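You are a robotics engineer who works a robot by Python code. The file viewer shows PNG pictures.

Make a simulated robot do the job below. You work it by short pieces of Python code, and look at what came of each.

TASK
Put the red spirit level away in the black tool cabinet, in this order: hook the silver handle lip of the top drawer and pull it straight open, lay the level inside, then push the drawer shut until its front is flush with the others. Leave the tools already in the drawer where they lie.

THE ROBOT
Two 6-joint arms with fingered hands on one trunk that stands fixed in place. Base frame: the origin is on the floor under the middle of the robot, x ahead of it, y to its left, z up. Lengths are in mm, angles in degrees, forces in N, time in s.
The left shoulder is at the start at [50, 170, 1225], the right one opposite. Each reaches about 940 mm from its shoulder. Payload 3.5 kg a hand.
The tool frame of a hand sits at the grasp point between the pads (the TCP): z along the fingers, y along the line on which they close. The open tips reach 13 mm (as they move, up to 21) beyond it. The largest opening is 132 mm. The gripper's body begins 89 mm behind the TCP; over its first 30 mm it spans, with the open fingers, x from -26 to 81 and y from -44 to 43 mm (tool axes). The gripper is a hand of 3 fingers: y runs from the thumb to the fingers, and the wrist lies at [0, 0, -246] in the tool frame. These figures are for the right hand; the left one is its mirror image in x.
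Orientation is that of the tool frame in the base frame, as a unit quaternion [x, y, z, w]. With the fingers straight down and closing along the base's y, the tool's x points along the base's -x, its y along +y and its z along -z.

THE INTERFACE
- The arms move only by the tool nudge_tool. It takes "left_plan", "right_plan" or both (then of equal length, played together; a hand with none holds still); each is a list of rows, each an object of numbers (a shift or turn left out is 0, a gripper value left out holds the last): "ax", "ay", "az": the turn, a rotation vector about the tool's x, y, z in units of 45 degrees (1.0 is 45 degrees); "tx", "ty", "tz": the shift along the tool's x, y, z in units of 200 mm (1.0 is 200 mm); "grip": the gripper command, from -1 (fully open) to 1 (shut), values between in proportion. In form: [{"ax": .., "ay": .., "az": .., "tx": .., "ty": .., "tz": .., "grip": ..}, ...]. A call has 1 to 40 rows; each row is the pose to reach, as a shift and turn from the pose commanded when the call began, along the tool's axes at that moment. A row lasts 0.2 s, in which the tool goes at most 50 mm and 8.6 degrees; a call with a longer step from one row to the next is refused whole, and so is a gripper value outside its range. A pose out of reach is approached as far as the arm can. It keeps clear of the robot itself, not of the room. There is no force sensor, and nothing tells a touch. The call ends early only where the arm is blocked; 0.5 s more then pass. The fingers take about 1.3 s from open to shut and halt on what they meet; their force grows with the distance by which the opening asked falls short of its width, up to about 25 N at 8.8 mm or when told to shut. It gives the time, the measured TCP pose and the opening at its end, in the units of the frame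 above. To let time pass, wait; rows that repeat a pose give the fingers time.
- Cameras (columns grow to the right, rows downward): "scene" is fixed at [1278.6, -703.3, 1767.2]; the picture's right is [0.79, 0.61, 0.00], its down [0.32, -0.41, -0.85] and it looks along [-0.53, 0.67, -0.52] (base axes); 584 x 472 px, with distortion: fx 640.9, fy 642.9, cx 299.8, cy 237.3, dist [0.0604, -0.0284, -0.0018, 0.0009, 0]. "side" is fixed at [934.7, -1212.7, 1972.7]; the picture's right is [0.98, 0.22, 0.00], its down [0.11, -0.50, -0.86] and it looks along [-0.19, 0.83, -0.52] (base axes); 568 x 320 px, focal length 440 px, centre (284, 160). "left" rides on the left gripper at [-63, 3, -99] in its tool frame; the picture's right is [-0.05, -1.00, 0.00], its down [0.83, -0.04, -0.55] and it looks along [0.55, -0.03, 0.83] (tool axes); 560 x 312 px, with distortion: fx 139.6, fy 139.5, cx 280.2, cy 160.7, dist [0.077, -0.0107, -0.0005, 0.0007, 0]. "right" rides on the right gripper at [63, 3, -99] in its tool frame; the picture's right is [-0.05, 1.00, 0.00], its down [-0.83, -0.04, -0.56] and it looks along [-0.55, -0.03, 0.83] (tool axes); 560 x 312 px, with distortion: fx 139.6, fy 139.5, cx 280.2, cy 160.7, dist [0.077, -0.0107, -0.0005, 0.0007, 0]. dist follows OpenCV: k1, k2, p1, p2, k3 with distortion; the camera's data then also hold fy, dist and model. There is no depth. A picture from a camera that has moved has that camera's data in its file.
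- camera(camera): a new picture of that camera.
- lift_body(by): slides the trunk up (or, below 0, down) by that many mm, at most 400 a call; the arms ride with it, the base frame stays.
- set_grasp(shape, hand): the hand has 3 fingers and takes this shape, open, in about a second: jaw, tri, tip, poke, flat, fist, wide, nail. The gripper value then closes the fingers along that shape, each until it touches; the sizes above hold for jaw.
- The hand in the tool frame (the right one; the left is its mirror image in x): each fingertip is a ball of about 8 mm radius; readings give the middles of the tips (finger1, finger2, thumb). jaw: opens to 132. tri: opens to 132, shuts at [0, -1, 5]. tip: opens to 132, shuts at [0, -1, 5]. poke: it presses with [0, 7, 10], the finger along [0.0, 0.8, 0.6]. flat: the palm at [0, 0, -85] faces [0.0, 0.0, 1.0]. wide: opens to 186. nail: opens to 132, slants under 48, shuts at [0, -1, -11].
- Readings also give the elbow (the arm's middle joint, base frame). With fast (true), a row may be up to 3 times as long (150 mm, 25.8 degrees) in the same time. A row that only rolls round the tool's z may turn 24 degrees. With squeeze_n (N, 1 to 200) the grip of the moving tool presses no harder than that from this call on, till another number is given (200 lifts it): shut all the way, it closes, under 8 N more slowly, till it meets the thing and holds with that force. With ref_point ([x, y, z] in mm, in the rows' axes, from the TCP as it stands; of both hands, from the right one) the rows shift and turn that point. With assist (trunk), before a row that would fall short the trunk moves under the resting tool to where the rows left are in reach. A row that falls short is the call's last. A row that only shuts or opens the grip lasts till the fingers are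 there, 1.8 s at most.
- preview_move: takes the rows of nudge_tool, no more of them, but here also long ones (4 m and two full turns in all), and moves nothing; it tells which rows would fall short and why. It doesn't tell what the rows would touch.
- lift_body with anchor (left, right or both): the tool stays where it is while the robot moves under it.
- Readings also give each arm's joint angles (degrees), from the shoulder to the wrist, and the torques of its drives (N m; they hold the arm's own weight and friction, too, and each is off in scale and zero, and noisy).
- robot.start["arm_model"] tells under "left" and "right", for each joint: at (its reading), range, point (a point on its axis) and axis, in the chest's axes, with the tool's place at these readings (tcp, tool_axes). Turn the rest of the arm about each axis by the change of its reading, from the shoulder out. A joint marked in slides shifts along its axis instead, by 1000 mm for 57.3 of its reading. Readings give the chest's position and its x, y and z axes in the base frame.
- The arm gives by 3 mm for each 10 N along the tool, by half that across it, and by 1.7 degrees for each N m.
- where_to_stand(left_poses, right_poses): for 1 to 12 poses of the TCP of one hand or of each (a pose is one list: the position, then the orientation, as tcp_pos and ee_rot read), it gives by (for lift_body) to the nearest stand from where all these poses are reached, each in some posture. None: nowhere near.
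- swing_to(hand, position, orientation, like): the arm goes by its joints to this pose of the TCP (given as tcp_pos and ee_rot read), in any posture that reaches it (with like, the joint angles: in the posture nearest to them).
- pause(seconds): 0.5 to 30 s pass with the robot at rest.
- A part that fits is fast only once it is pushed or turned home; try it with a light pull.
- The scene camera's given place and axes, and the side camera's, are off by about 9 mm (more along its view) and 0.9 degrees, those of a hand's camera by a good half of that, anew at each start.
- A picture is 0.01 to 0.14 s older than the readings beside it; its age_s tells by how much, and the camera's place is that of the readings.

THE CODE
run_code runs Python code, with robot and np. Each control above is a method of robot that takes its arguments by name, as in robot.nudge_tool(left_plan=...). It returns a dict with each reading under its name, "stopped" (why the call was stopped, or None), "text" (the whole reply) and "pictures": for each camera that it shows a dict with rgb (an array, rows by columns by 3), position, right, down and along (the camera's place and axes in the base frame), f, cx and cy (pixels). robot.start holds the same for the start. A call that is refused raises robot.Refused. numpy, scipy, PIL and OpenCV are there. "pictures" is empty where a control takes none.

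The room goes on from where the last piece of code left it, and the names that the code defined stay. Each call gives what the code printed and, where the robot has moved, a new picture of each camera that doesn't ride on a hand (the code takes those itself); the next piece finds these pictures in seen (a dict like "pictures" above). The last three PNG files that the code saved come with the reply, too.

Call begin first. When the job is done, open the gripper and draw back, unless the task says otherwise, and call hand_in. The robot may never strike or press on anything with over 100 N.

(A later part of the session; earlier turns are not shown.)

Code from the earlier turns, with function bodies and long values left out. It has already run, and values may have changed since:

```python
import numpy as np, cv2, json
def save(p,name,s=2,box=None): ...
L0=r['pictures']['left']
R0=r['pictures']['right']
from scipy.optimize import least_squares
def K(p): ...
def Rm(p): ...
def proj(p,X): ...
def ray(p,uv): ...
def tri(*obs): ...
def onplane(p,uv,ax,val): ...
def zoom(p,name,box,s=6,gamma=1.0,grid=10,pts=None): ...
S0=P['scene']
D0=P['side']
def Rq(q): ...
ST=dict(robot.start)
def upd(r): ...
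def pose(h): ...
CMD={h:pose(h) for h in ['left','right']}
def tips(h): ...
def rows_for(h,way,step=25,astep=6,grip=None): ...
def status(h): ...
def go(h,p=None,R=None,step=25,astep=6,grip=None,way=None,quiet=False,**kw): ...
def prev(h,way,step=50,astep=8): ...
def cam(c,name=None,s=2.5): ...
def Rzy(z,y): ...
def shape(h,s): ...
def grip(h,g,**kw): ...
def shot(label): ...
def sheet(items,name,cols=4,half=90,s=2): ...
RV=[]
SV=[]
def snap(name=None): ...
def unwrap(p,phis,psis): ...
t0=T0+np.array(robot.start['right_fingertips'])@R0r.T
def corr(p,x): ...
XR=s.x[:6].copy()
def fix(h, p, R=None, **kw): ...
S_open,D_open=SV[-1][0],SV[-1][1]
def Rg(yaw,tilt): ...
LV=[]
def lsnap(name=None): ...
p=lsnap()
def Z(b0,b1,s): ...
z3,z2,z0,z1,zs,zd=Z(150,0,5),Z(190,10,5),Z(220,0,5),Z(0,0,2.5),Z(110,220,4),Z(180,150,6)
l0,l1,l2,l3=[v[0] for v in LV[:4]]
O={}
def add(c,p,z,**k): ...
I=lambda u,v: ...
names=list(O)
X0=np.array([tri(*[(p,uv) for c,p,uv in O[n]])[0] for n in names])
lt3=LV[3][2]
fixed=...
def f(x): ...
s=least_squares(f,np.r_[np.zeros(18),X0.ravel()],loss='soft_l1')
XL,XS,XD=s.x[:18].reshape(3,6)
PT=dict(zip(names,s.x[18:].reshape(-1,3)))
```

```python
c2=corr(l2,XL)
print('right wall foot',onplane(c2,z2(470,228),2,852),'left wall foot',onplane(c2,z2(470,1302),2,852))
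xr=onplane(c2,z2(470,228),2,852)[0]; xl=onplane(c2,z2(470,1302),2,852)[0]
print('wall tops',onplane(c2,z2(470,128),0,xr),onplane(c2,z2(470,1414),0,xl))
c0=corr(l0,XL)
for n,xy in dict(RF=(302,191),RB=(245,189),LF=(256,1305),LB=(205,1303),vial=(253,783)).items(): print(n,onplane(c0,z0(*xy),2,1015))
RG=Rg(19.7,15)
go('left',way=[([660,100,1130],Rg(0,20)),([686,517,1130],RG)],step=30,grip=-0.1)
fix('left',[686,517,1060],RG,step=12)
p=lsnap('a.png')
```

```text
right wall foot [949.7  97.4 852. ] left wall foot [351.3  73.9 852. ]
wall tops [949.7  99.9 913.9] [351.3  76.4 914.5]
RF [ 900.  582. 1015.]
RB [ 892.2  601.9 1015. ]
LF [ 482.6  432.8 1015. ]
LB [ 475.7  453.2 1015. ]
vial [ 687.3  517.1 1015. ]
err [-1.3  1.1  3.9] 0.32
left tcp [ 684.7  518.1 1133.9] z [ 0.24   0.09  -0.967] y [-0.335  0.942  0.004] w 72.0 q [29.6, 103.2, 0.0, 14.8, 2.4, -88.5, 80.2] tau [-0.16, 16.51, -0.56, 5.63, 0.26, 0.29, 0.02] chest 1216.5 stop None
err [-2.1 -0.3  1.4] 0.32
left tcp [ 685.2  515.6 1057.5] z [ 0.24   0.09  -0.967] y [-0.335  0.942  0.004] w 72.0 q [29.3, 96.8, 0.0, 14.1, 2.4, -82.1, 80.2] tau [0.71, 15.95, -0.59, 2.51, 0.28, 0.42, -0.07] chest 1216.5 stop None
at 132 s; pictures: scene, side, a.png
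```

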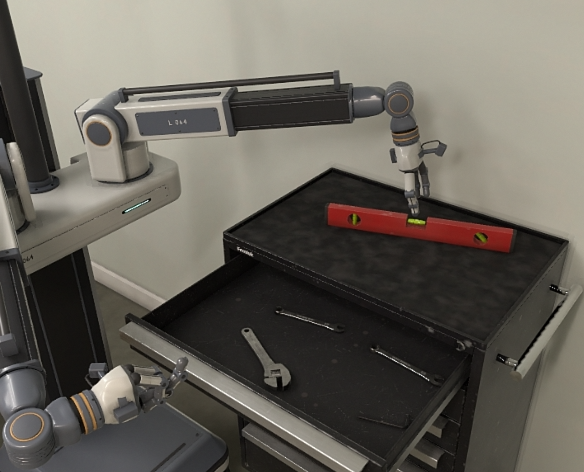

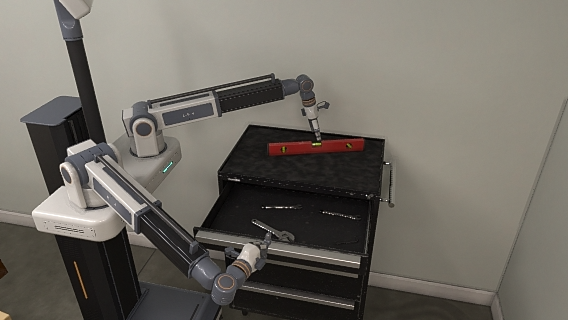

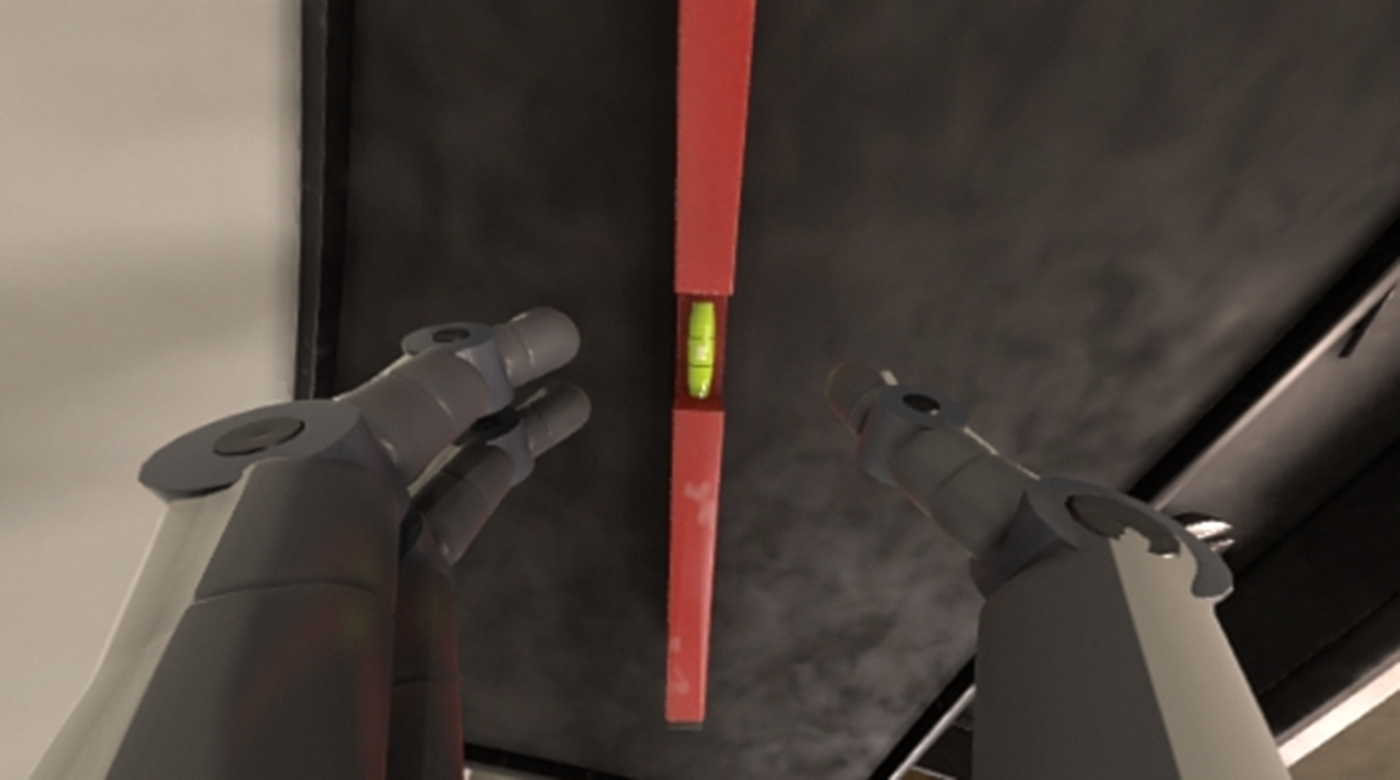

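```python
c=corr(p,XL)
for n,xy,xy0 in [('notchRF',(733,294),(281,729)),('notchRB',(675,293),(226,727)),('notchLF',(724,410),(277,839)),('notchLB',(673,409),(222,838)),('LF',(704,722),(257,1292)),('LB',(666,721),(204,1290))]:
    print(n,onplane(c,z1(*xy),2,1015),tri((c,z1(*xy)),(c0,z0(*xy0))))
print(onplane(c,z1(756,1),2,1015),onplane(c,z1(679,1),2,1015))
fix('left',[686,517,1020],RG,step=8)
fix('left',[686,517,990],RG,step=6)
p=lsnap('a.png'); print(tips('left'))
zoom(LV[-1][3],'b.png',(320,130,530,270),6,0.8)
```

```text
notchRF [ 711.8  515.2 1015. ] (array([ 712.1,  514.9, 1012.7]), [0.3, 0.3])
notchRB [ 703.9  535.6 1015. ] (array([ 704.4,  535.1, 1024.6]), [0.1, 0.1])
notchLF [ 667.5  499.7 1015. ] (array([ 669.3,  499.8, 1018.8]), [0.8, 0.8])
notchLB [ 659.8  519.9 1015. ] (array([ 662. ,  520.3, 1021.1]), [0.0, 0.0])
LF [ 486.5  434.8 1015. ] (array([ 488.3,  435. , 1015.9]), [0.4, 0.4])
LB [ 479.3  455.5 1015. ] (array([ 481.5,  456. , 1016.3]), [0.2, 0.2])
[ 785.5  541.3 1015. ] [ 777.2  561.7 1015. ]
err [-0.7  0.7  0.9] 0.32
left tcp [ 687.7  518.  1019.1] z [ 0.24   0.09  -0.967] y [-0.335  0.942  0.004] w 72.0 q [29.4, 93.5, 0.0, 13.9, 2.4, -78.9, 80.0] tau [0.99, 15.7, -0.51, 1.3, 0.29, 0.46, -0.07] chest 1216.5 stop None
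err [-0.9 -0.1  1. ] 0.32
left tcp [685.8 516.2 990.1] z [ 0.24   0.09  -0.967] y [-0.335  0.942  0.004] w 72.0 q [29.4, 91.1, 0.0, 13.8, 2.4, -76.5, 79.9] tau [0.57, 16.22, -0.46, 0.65, 0.26, 0.42, -0.03] chest 1216.5 stop None
[[683.05786696 562.13675572 988.90463791]
 [661.26488477 554.7439078  983.21678009]
 [702.42908156 473.94506142 986.47336216]]
at 135 s; pictures: scene, side, a.png, b.png
```

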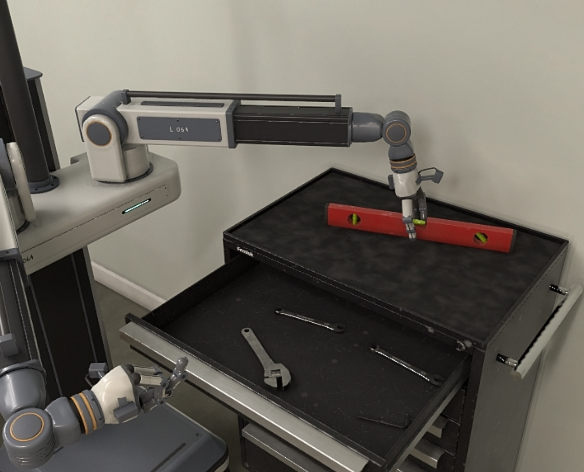

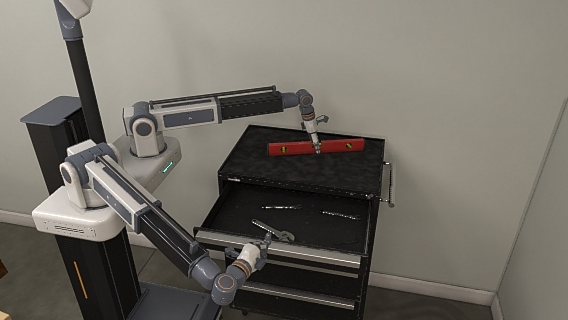

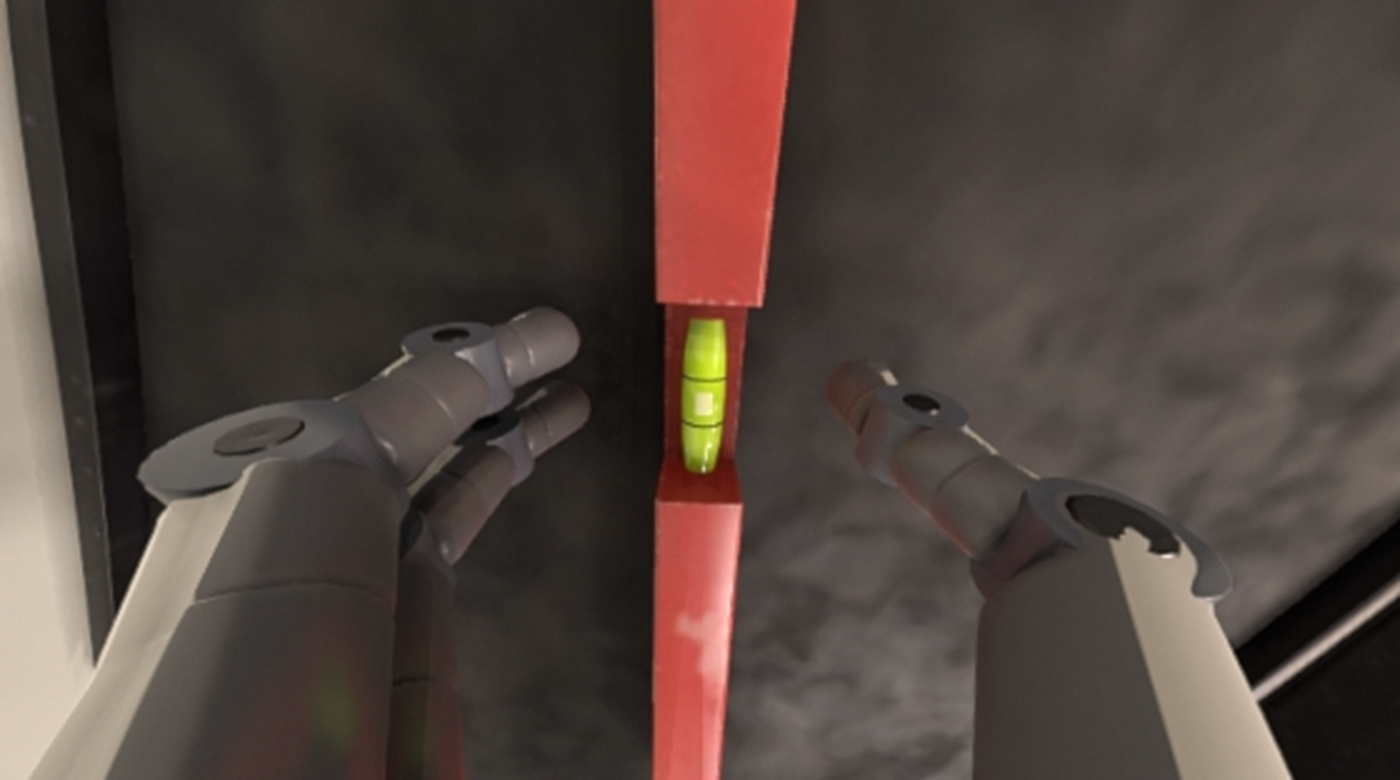

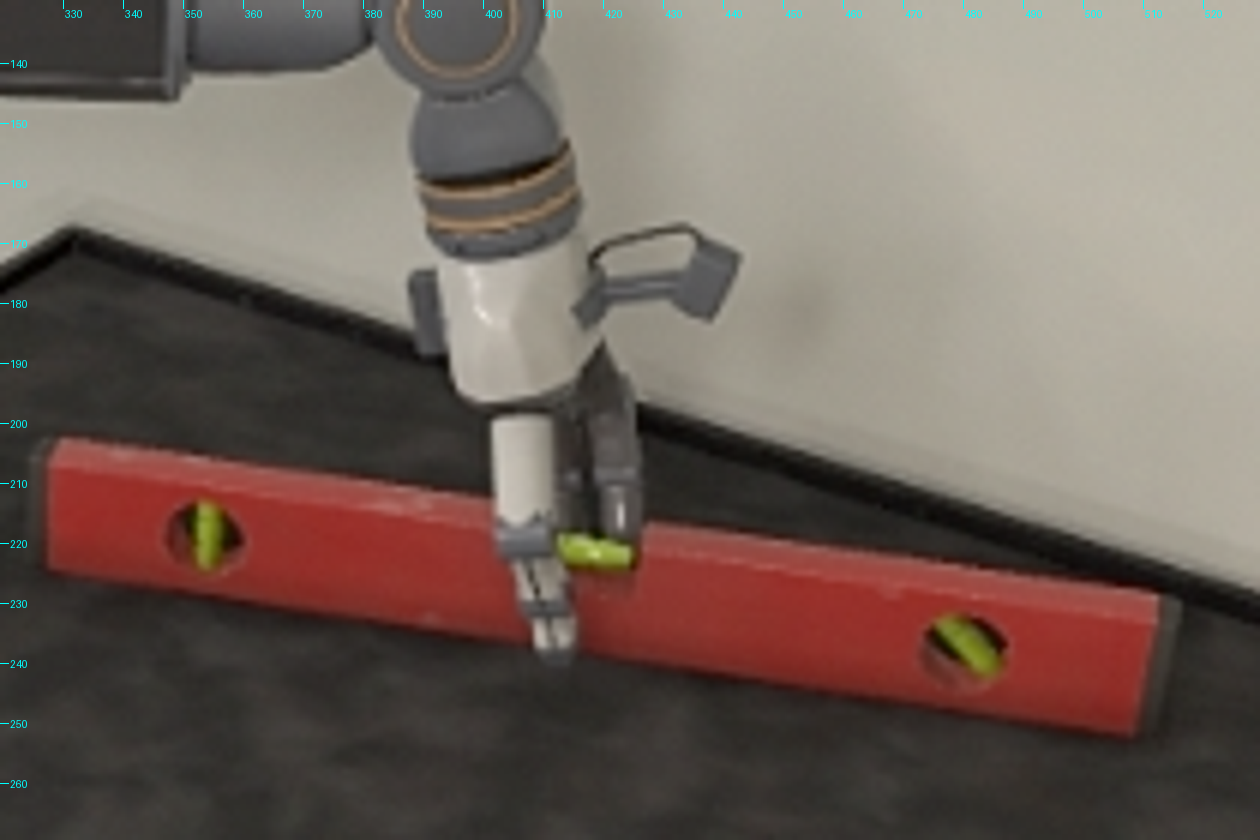

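```python
fix('left',[686,517.3,985],RG,step=3)
grip('left',0.45); print(ST['left_width'],ST['left_fingertips'])
grip('left',1); upd(robot.pause(seconds=0.5)); print(ST['left_width'],ST['left_fingertips']); status('left')
pg=lsnap('a.png'); Tg,Rgr=pose('left'); print(tips('left'))
go('left',CMD['left'][0]+[0,0,15],step=4)
p=lsnap('b.png'); print(ST['left_width'],ST['left_fingertips'])
zoom(LV[-1][3],'c.png',(320,130,530,270),6,0.8)
```

```text
err [0.7 0.  2.5] 0.32
left tcp [687.6 517.4 986.1] z [ 0.24   0.09  -0.967] y [-0.335  0.942  0.004] w 72.0 q [29.5, 90.7, 0.0, 13.9, 2.4, -76.0, 79.8] tau [0.99, 15.5, -0.64, 0.67, 0.27, 0.47, -0.07] chest 1216.5 stop None
37.1 [[-12.0, 26.0, 4.7], [12.1, 26.1, 4.2], [-0.2, -27.4, 3.9]]
18.9 [[-13.0, 17.1, 5.4], [12.0, 17.1, 4.3], [-0.2, -16.2, 2.9]]
left tcp [687.7 517.3 985.6] z [ 0.24   0.09  -0.967] y [-0.335  0.942  0.004] w 18.9 q [29.5, 90.6, 0.0, 13.9, 2.4, -76.0, 79.8] tau [1.2, 16.86, -0.5, 0.46, 0.17, 0.47, -0.02] chest 1216.5 stop None
[[695.12261386 538.18899464 983.78547373]
 [672.07721985 530.03164855 978.43967911]
 [693.99859844 502.45798423 982.77974782]]
err [0.1 0.2 1.3] 0.32
left tcp [687.  517.6 999.9] z [ 0.24   0.09  -0.967] y [-0.335  0.942  0.004] w 18.9 q [29.5, 92.0, 0.0, 13.9, 2.4, -77.3, 79.8] tau [0.46, 19.05, -0.52, 1.19, 0.27, 0.6, -0.01] chest 1216.1 stop None
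18.9 [[-13.0, 17.1, 5.4], [12.0, 17.1, 4.3], [-0.2, -16.2, 2.9]]
at 142 s; pictures: scene, side, a.png, b.png, c.png
```

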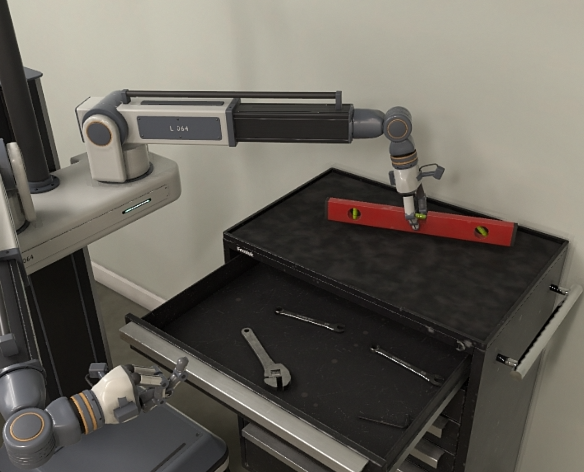

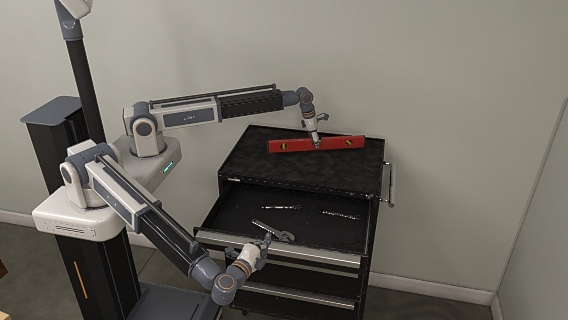

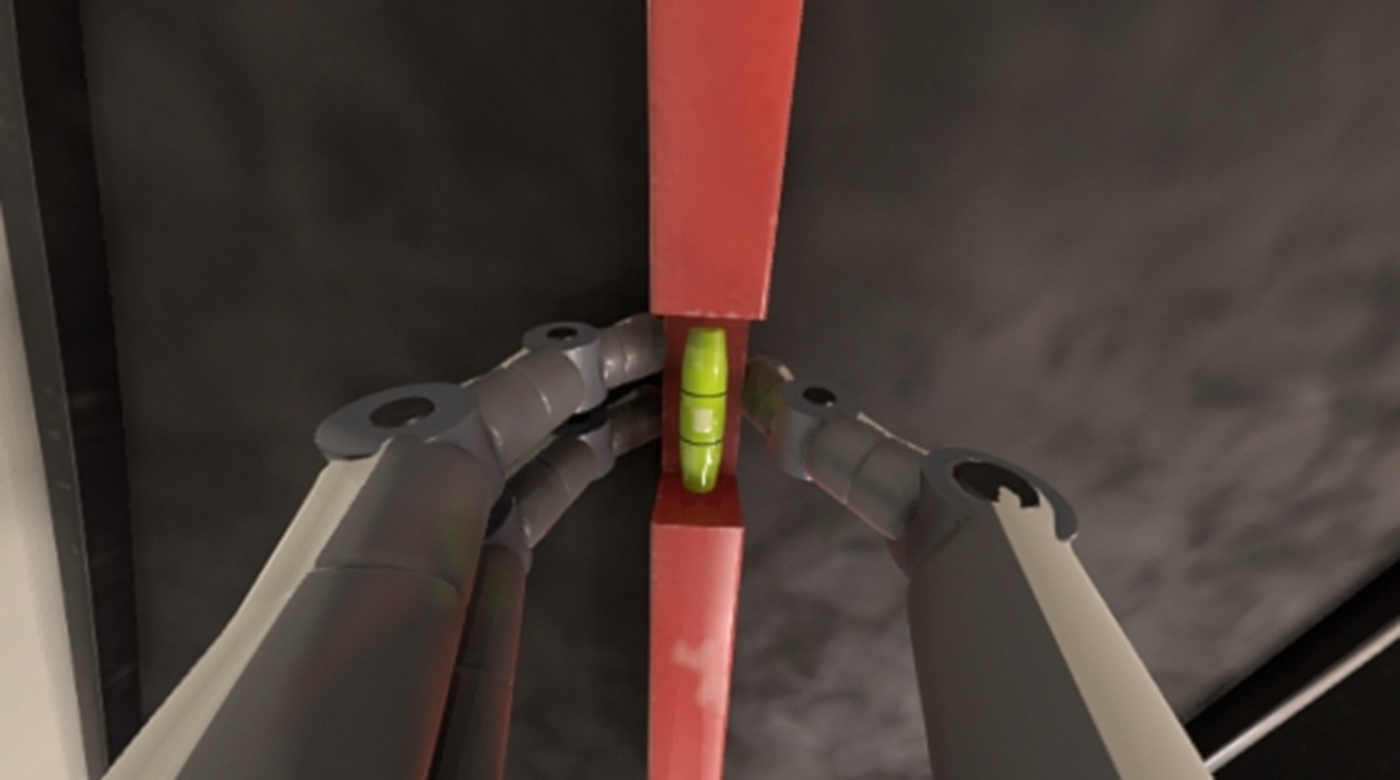

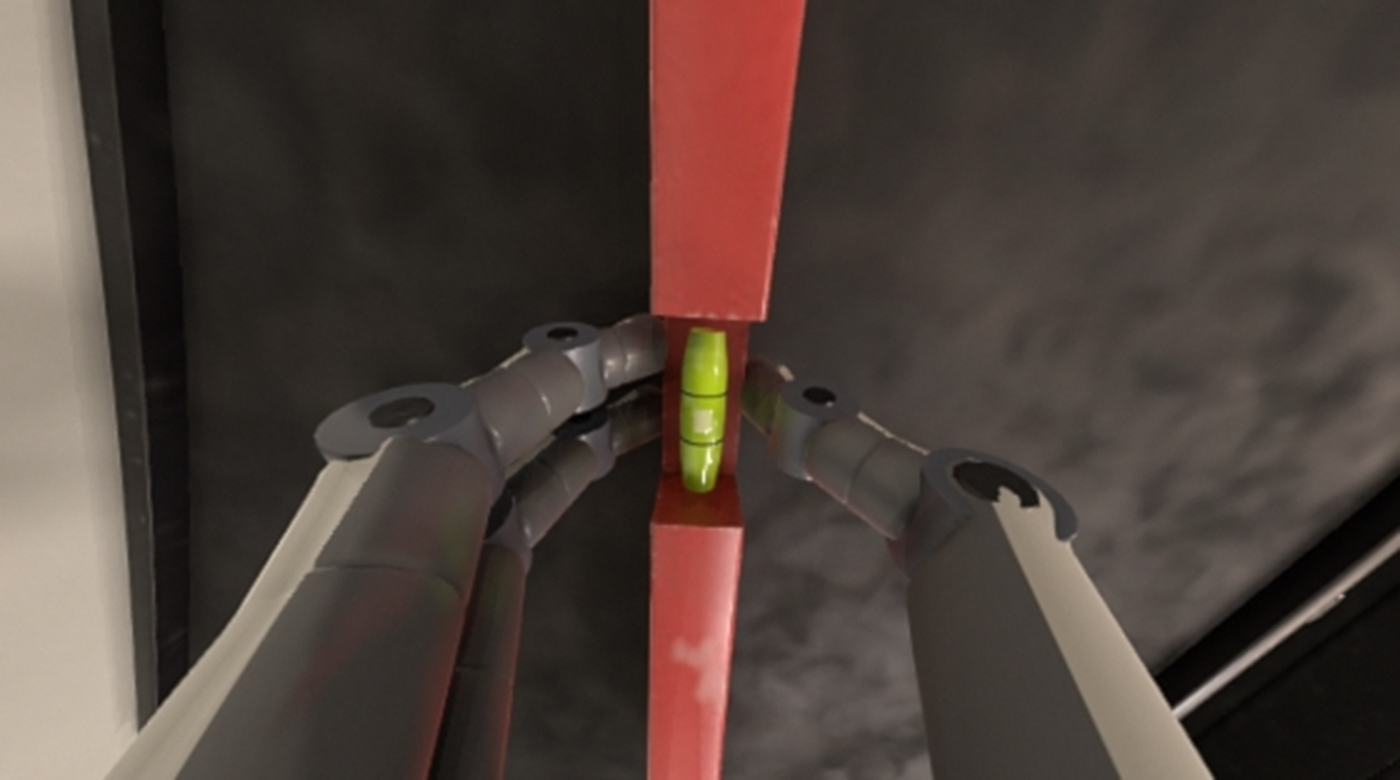

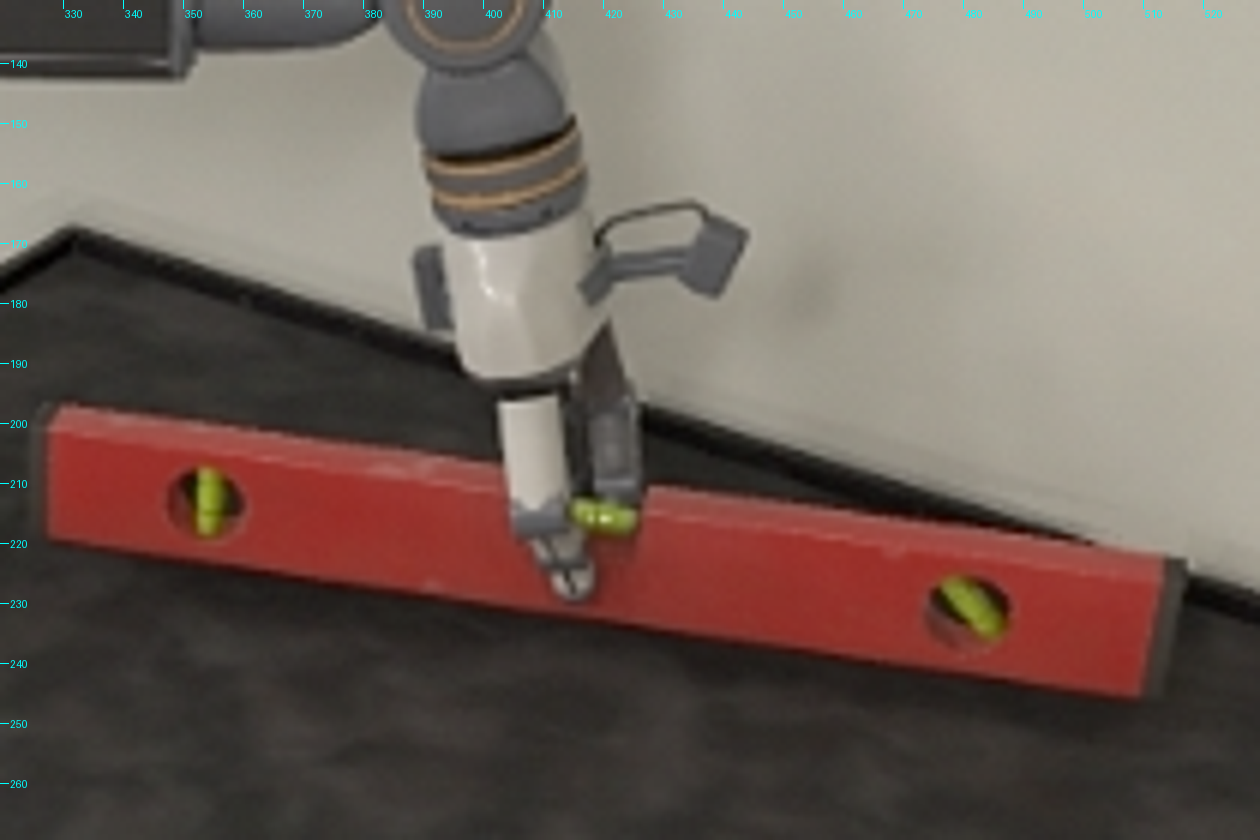

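```python
RP=Rg(0,15)
go('left',CMD['left'][0]+[0,0,45],step=10)
go('left',[650,144,1045],RP,step=15,astep=2)
p=lsnap('a.png'); print(ST['left_width'])
fix('left',[650,144,912],RP,step=10)
p=lsnap('b.png'); print(ST['left_width'])
zoom(LV[-1][3],'c.png',(170,220,480,440),5,0.7,20)
```

```text
err [-0.8 -1.6  1.7] 0.32
left tcp [ 686.1  515.8 1045.3] z [ 0.24   0.09  -0.967] y [-0.335  0.942  0.004] w 18.0 q [29.4, 95.8, 0.0, 14.0, 2.4, -81.2, 80.1] tau [0.52, 18.51, -0.38, 2.57, 0.34, 0.68, -0.05] chest 1216.1 stop None
err [-2.2 -0.6  2.6] 0.24
left tcp [ 647.8  143.4 1047.6] z [ 0.256  0.002 -0.967] y [0.002 1.    0.002] w 18.0 q [-2.9, 97.4, 0.0, 6.8, -0.9, -82.6, 92.9] tau [1.05, 15.46, -0.48, 3.64, 0.28, 0.65, -0.08] chest 1216.9 stop None
18.0
err [-2.5 -2.3  2.6] 0.24
left tcp [649.6 142.2 912. ] z [ 0.256  0.002 -0.967] y [0.002 1.    0.002] w 18.0 q [-2.9, 83.0, 0.0, 6.9, -1.0, -68.1, 93.1] tau [0.91, 15.27, -0.43, -3.13, 0.22, 0.68, -0.06] chest 1216.9 stop None
18.0
at 153 s; pictures: scene, side, a.png, b.png, c.png
```

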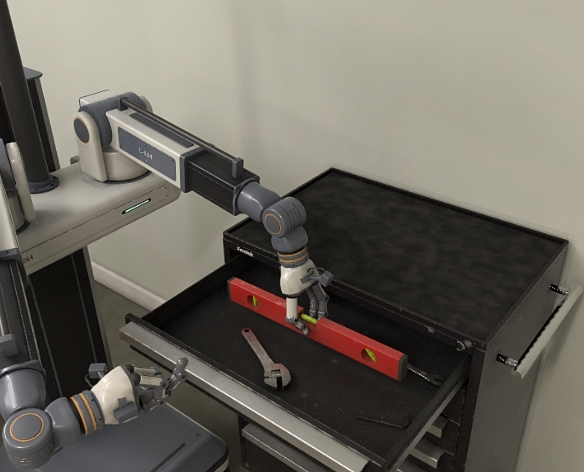

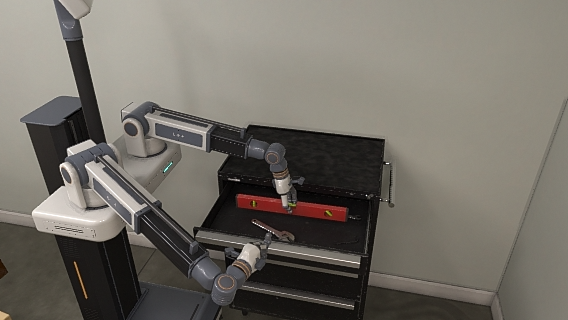

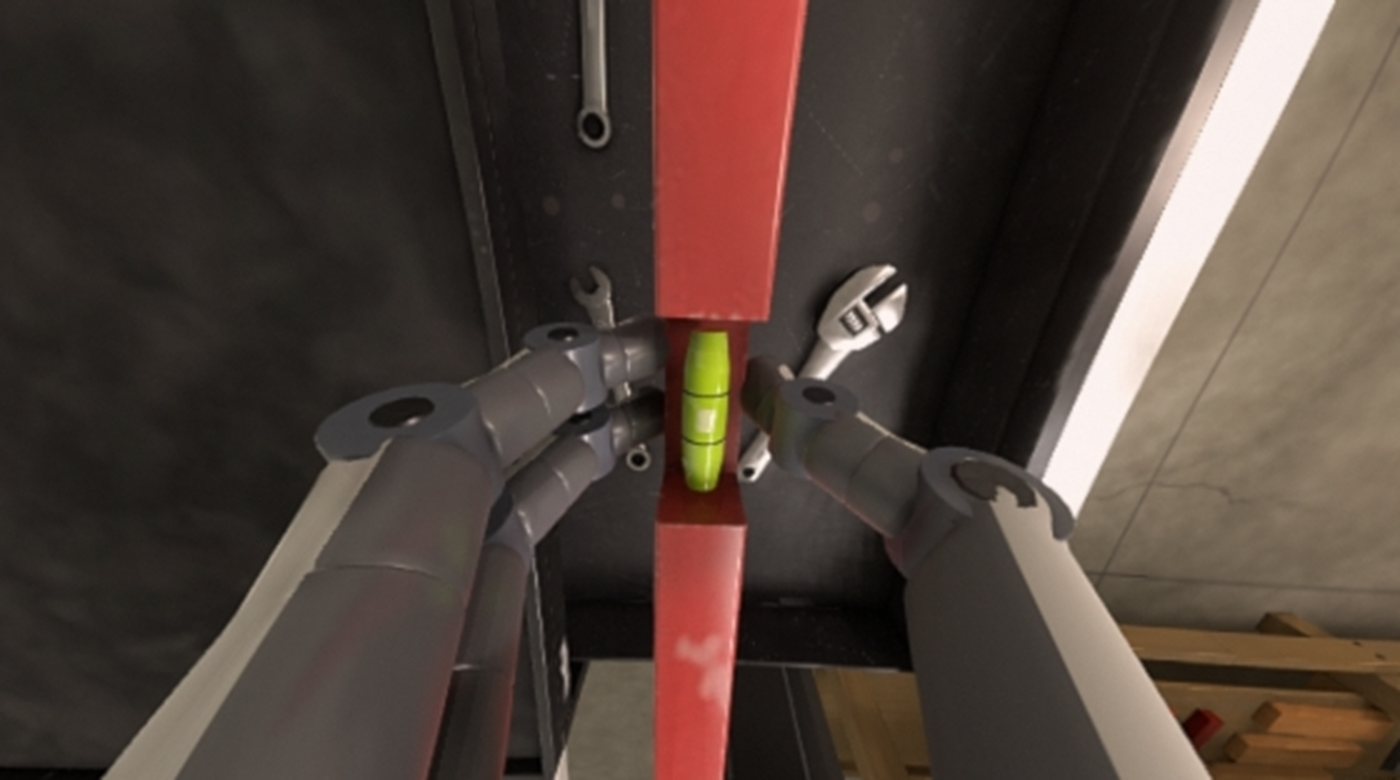

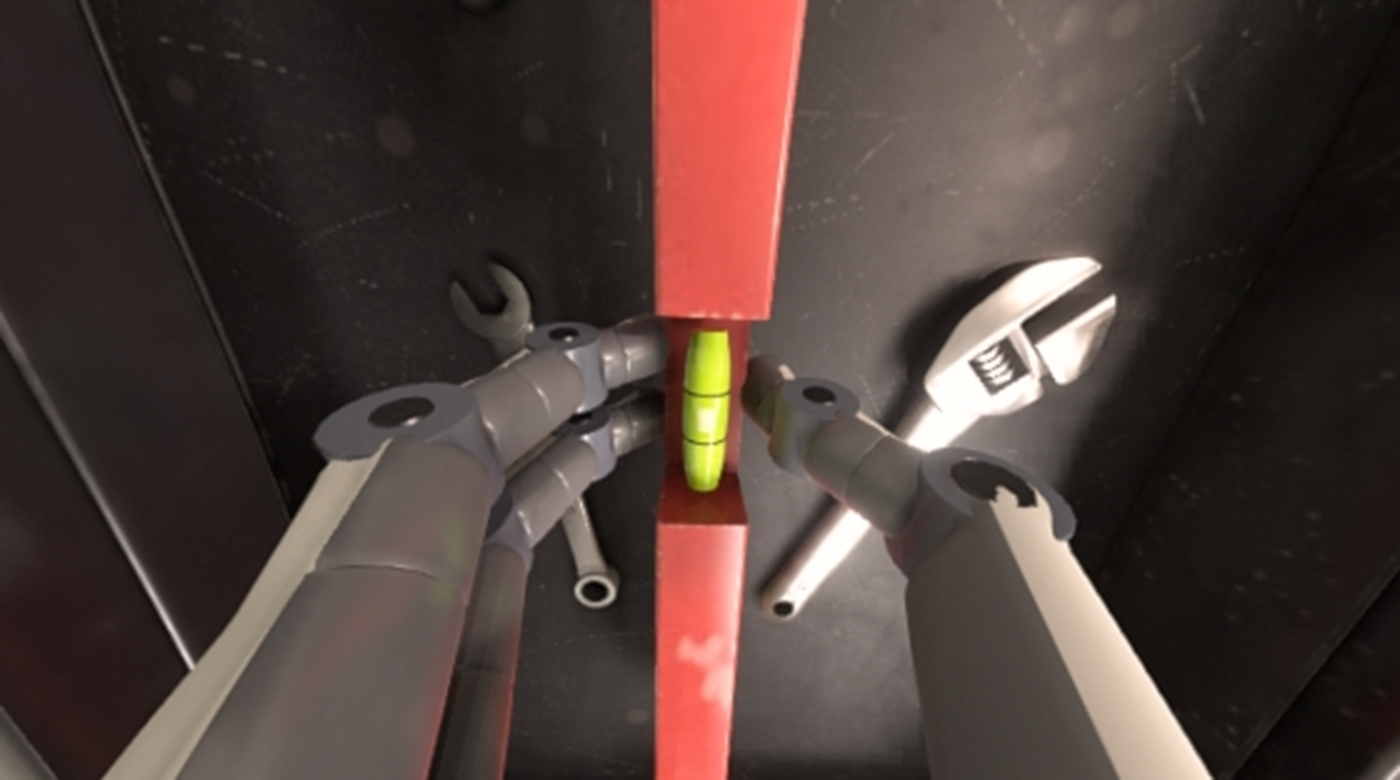

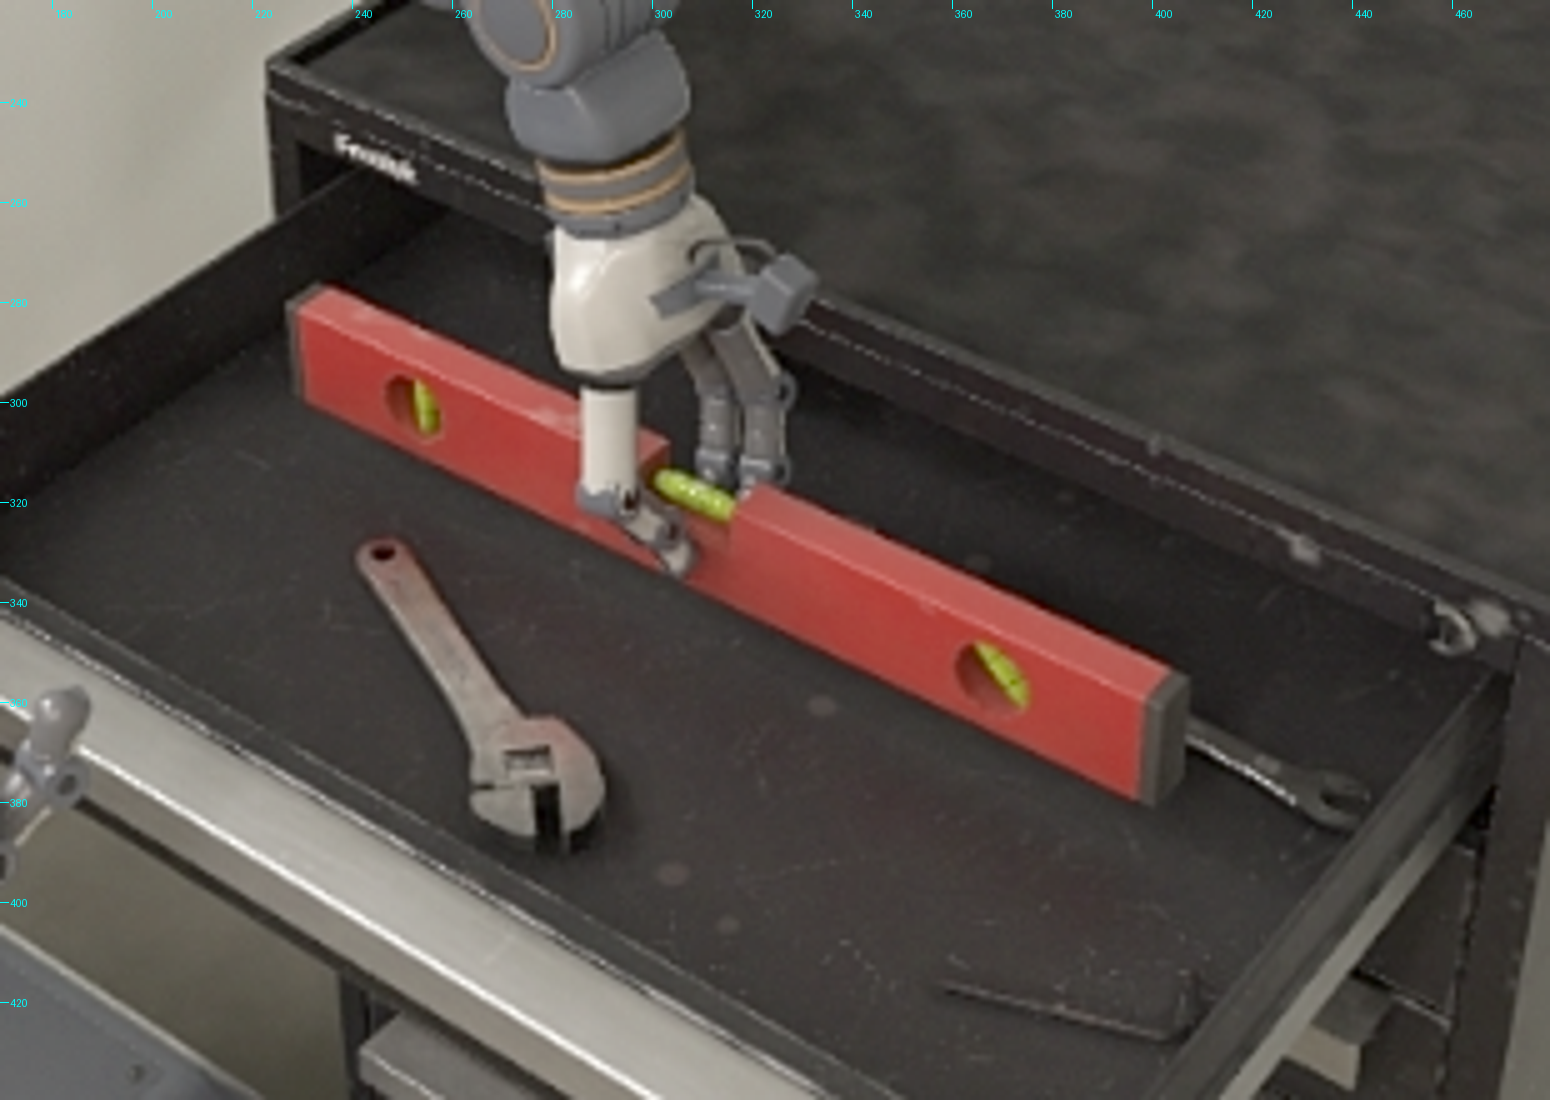

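```python
def tau(h,n=4):
    t=[]
    for i in range(n): upd(robot.pause(seconds=0.5)); t.append(ST[h+'_joint torques'])
    return np.mean(t,0).round(2)
go('left',CMD['left'][0]+[0,1,-24],step=5); t_free=tau('left'); print(t_free)
for i in range(7):
    go('left',CMD['left'][0]+[0,0,-2.5],step=2.5,quiet=True); t=tau('left',3)
    print(CMD['left'][0].round(1),ST['left_tcp_pos'],t,ST['left_fingertips'])
    if t[1]<t_free[1]-2.3: break
p=lsnap('b.png')
zoom(LV[-1][3],'c.png',(170,220,480,440),5,0.7,20)
```

```text
err [-2.2 -1.9  2.5] 0.24
left tcp [649.9 143.6 887.9] z [ 0.256  0.002 -0.967] y [0.002 1.    0.002] w 18.0 q [-2.8, 80.4, 0.0, 7.1, -0.9, -65.6, 93.0] tau [0.43, 15.2, -0.5, -4.11, 0.16, 0.72, 0.0] chest 1216.9 stop None
[ 0.59 15.52 -0.55 -3.99  0.19  0.64 -0.03]
[652.1 145.5 882.9] [651.0, 145.2, 883.9] [ 5.700e-01  1.555e+01 -5.200e-01 -3.880e+00  2.000e-01  6.500e-01
 -1.000e-02] [[-12.6, 17.3, 3.7], [12.0, 17.1, 4.3], [-0.2, -15.8, 4.5]]
[652.1 145.5 880.4] [650.6, 144.9, 881.5] [ 0.64 15.56 -0.48 -4.04  0.19  0.65 -0.03] [[-12.6, 17.3, 3.7], [12.0, 17.1, 4.3], [-0.2, -15.8, 4.5]]
[652.1 145.5 877.9] [648.4, 144.8, 879.6] [ 0.64 15.53 -0.49 -4.39  0.2   0.64 -0.03] [[-12.6, 17.3, 3.7], [11.8, 17.0, 4.3], [-0.2, -15.8, 4.5]]
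[652.1 145.5 875.4] [650.8, 145.0, 877.1] [ 0.64 14.72 -0.51 -4.45  0.23  0.54 -0.03] [[-12.6, 17.3, 3.7], [11.8, 17.0, 4.3], [-0.2, -15.8, 4.5]]
[652.1 145.5 872.9] [651.1, 145.2, 876.6] [ 0.9  11.11 -0.49 -2.58  0.1   0.27 -0.05] [[-12.6, 17.3, 3.7], [11.8, 17.0, 4.3], [-0.2, -15.8, 4.5]]
at 167 s; pictures: scene, side, b.png, c.png
```

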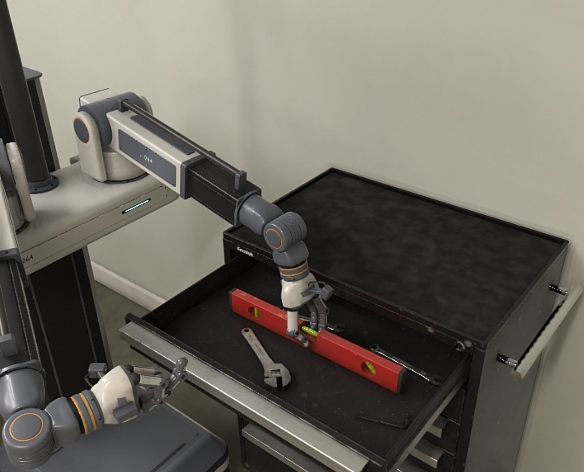

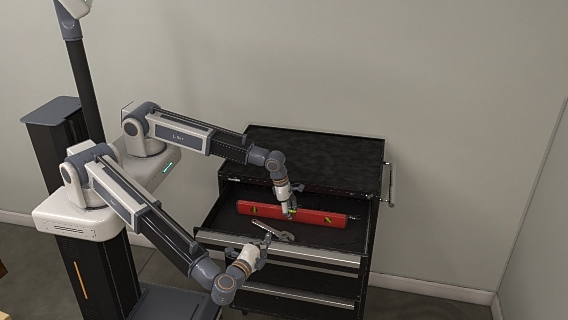

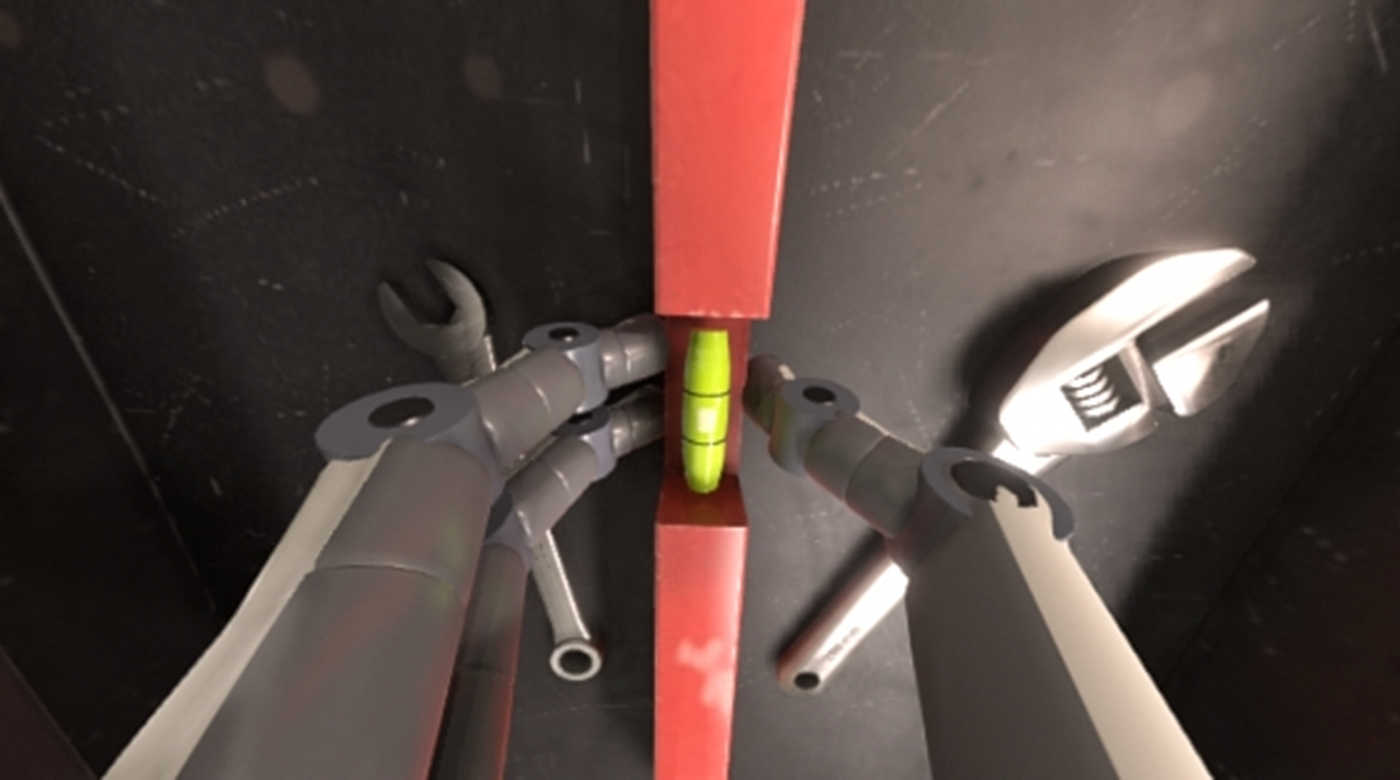

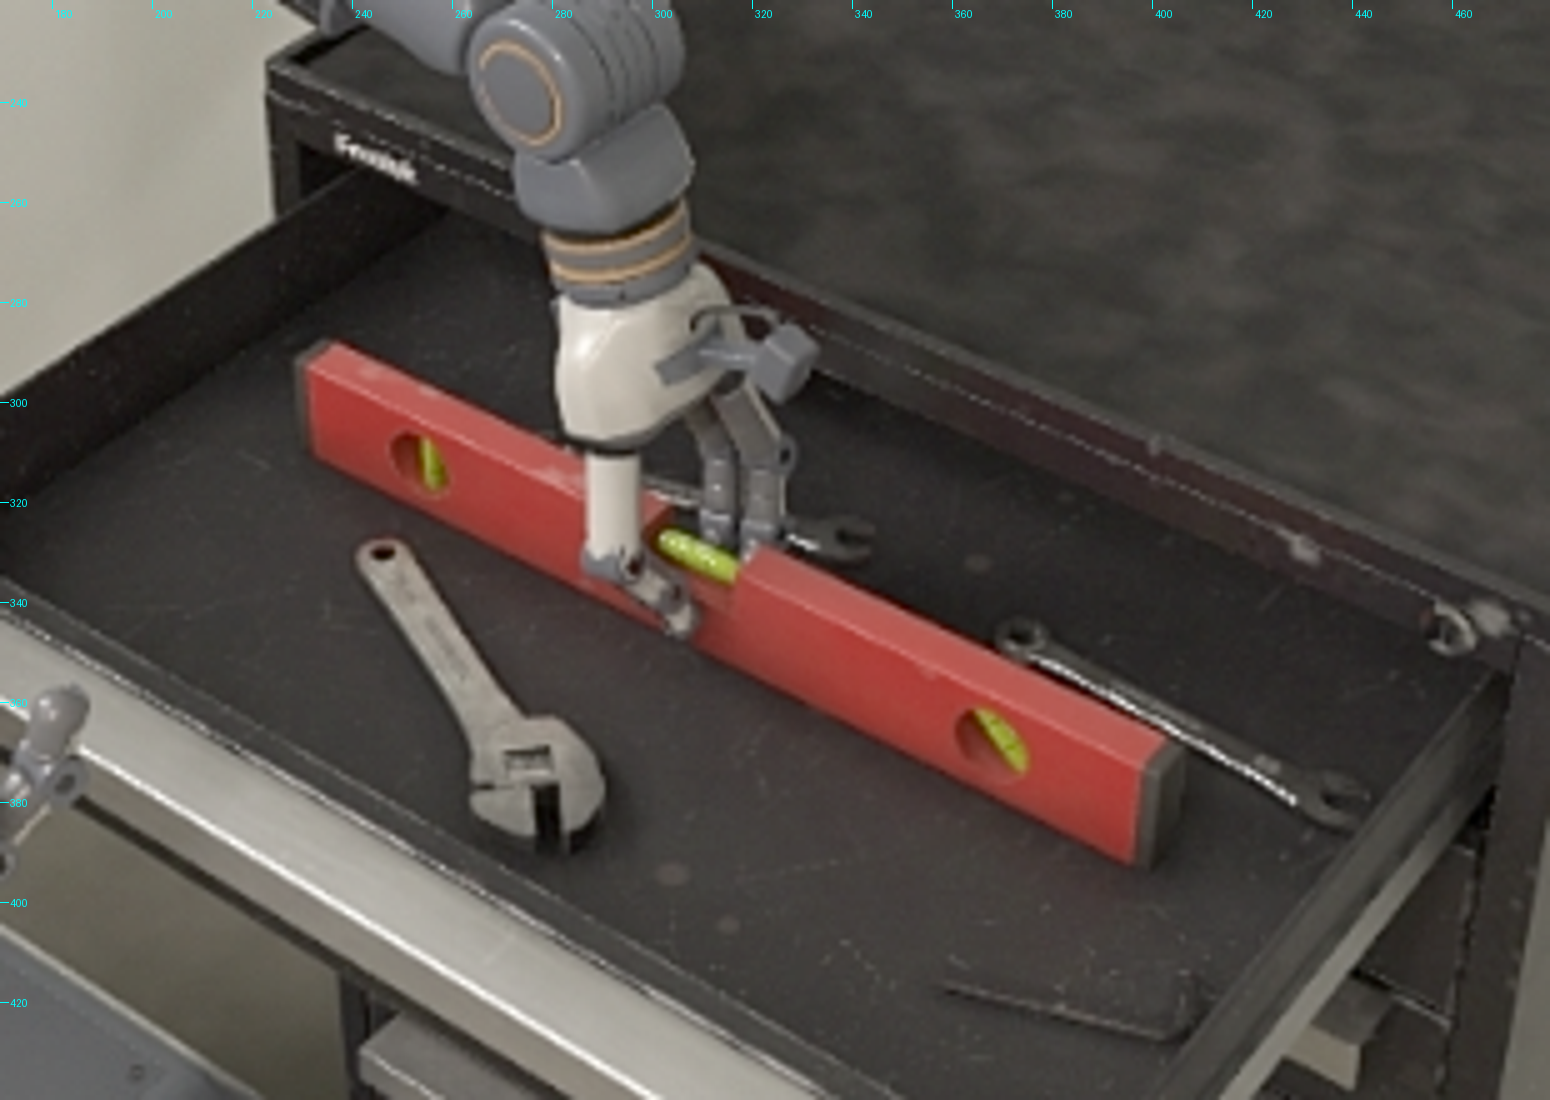

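```python
go('left',CMD['left'][0]+[0,0,1],step=2,quiet=True)
r=upd(robot.nudge_tool(left_plan=[{'grip':g} for g in [0.85,0.75,0.68,0.6,0.5,0.4,0.25]])); upd(robot.pause(seconds=0.5)); print(ST['left_width'],ST['left_fingertips'])
cam('left','a.png')
assert ST['left_width']>42
go('left',CMD['left'][0]+[0,0,60],step=8)
go('left',[670,130,1100],Rg(0,30),step=20)
grip('left',-1)
p=lsnap('b.png')
zoom(LV[-1][3],'c.png',(170,220,480,440),5,0.7,20)
```

```text
50.1 [[-11.9, 32.3, 5.1], [12.3, 32.9, 4.9], [0.0, -33.2, 4.0]]
err [-0.5 -0.5  2.4] 0.26
left tcp [651.6 145.  936.3] z [ 0.258  0.004 -0.966] y [0.001 1.    0.004] w 50.1 q [-2.7, 85.5, 0.0, 6.8, -0.9, -70.7, 92.8] tau [0.36, 13.19, -0.51, -1.21, 0.2, 0.32, 0.01] chest 1217.1 stop None
err [0.4 0.4 1.7] 0.48
left tcp [ 670.4  130.4 1101.7] z [ 0.493  0.001 -0.87 ] y [0.001 1.    0.002] w 50.1 q [-4.5, 101.5, 0.0, 5.1, -2.4, -71.9, 94.7] tau [0.96, 12.39, -0.48, 4.49, 0.23, 0.67, -0.04] chest 1217.1 stop None
at 177 s; pictures: scene, side, a.png, b.png, c.png
```

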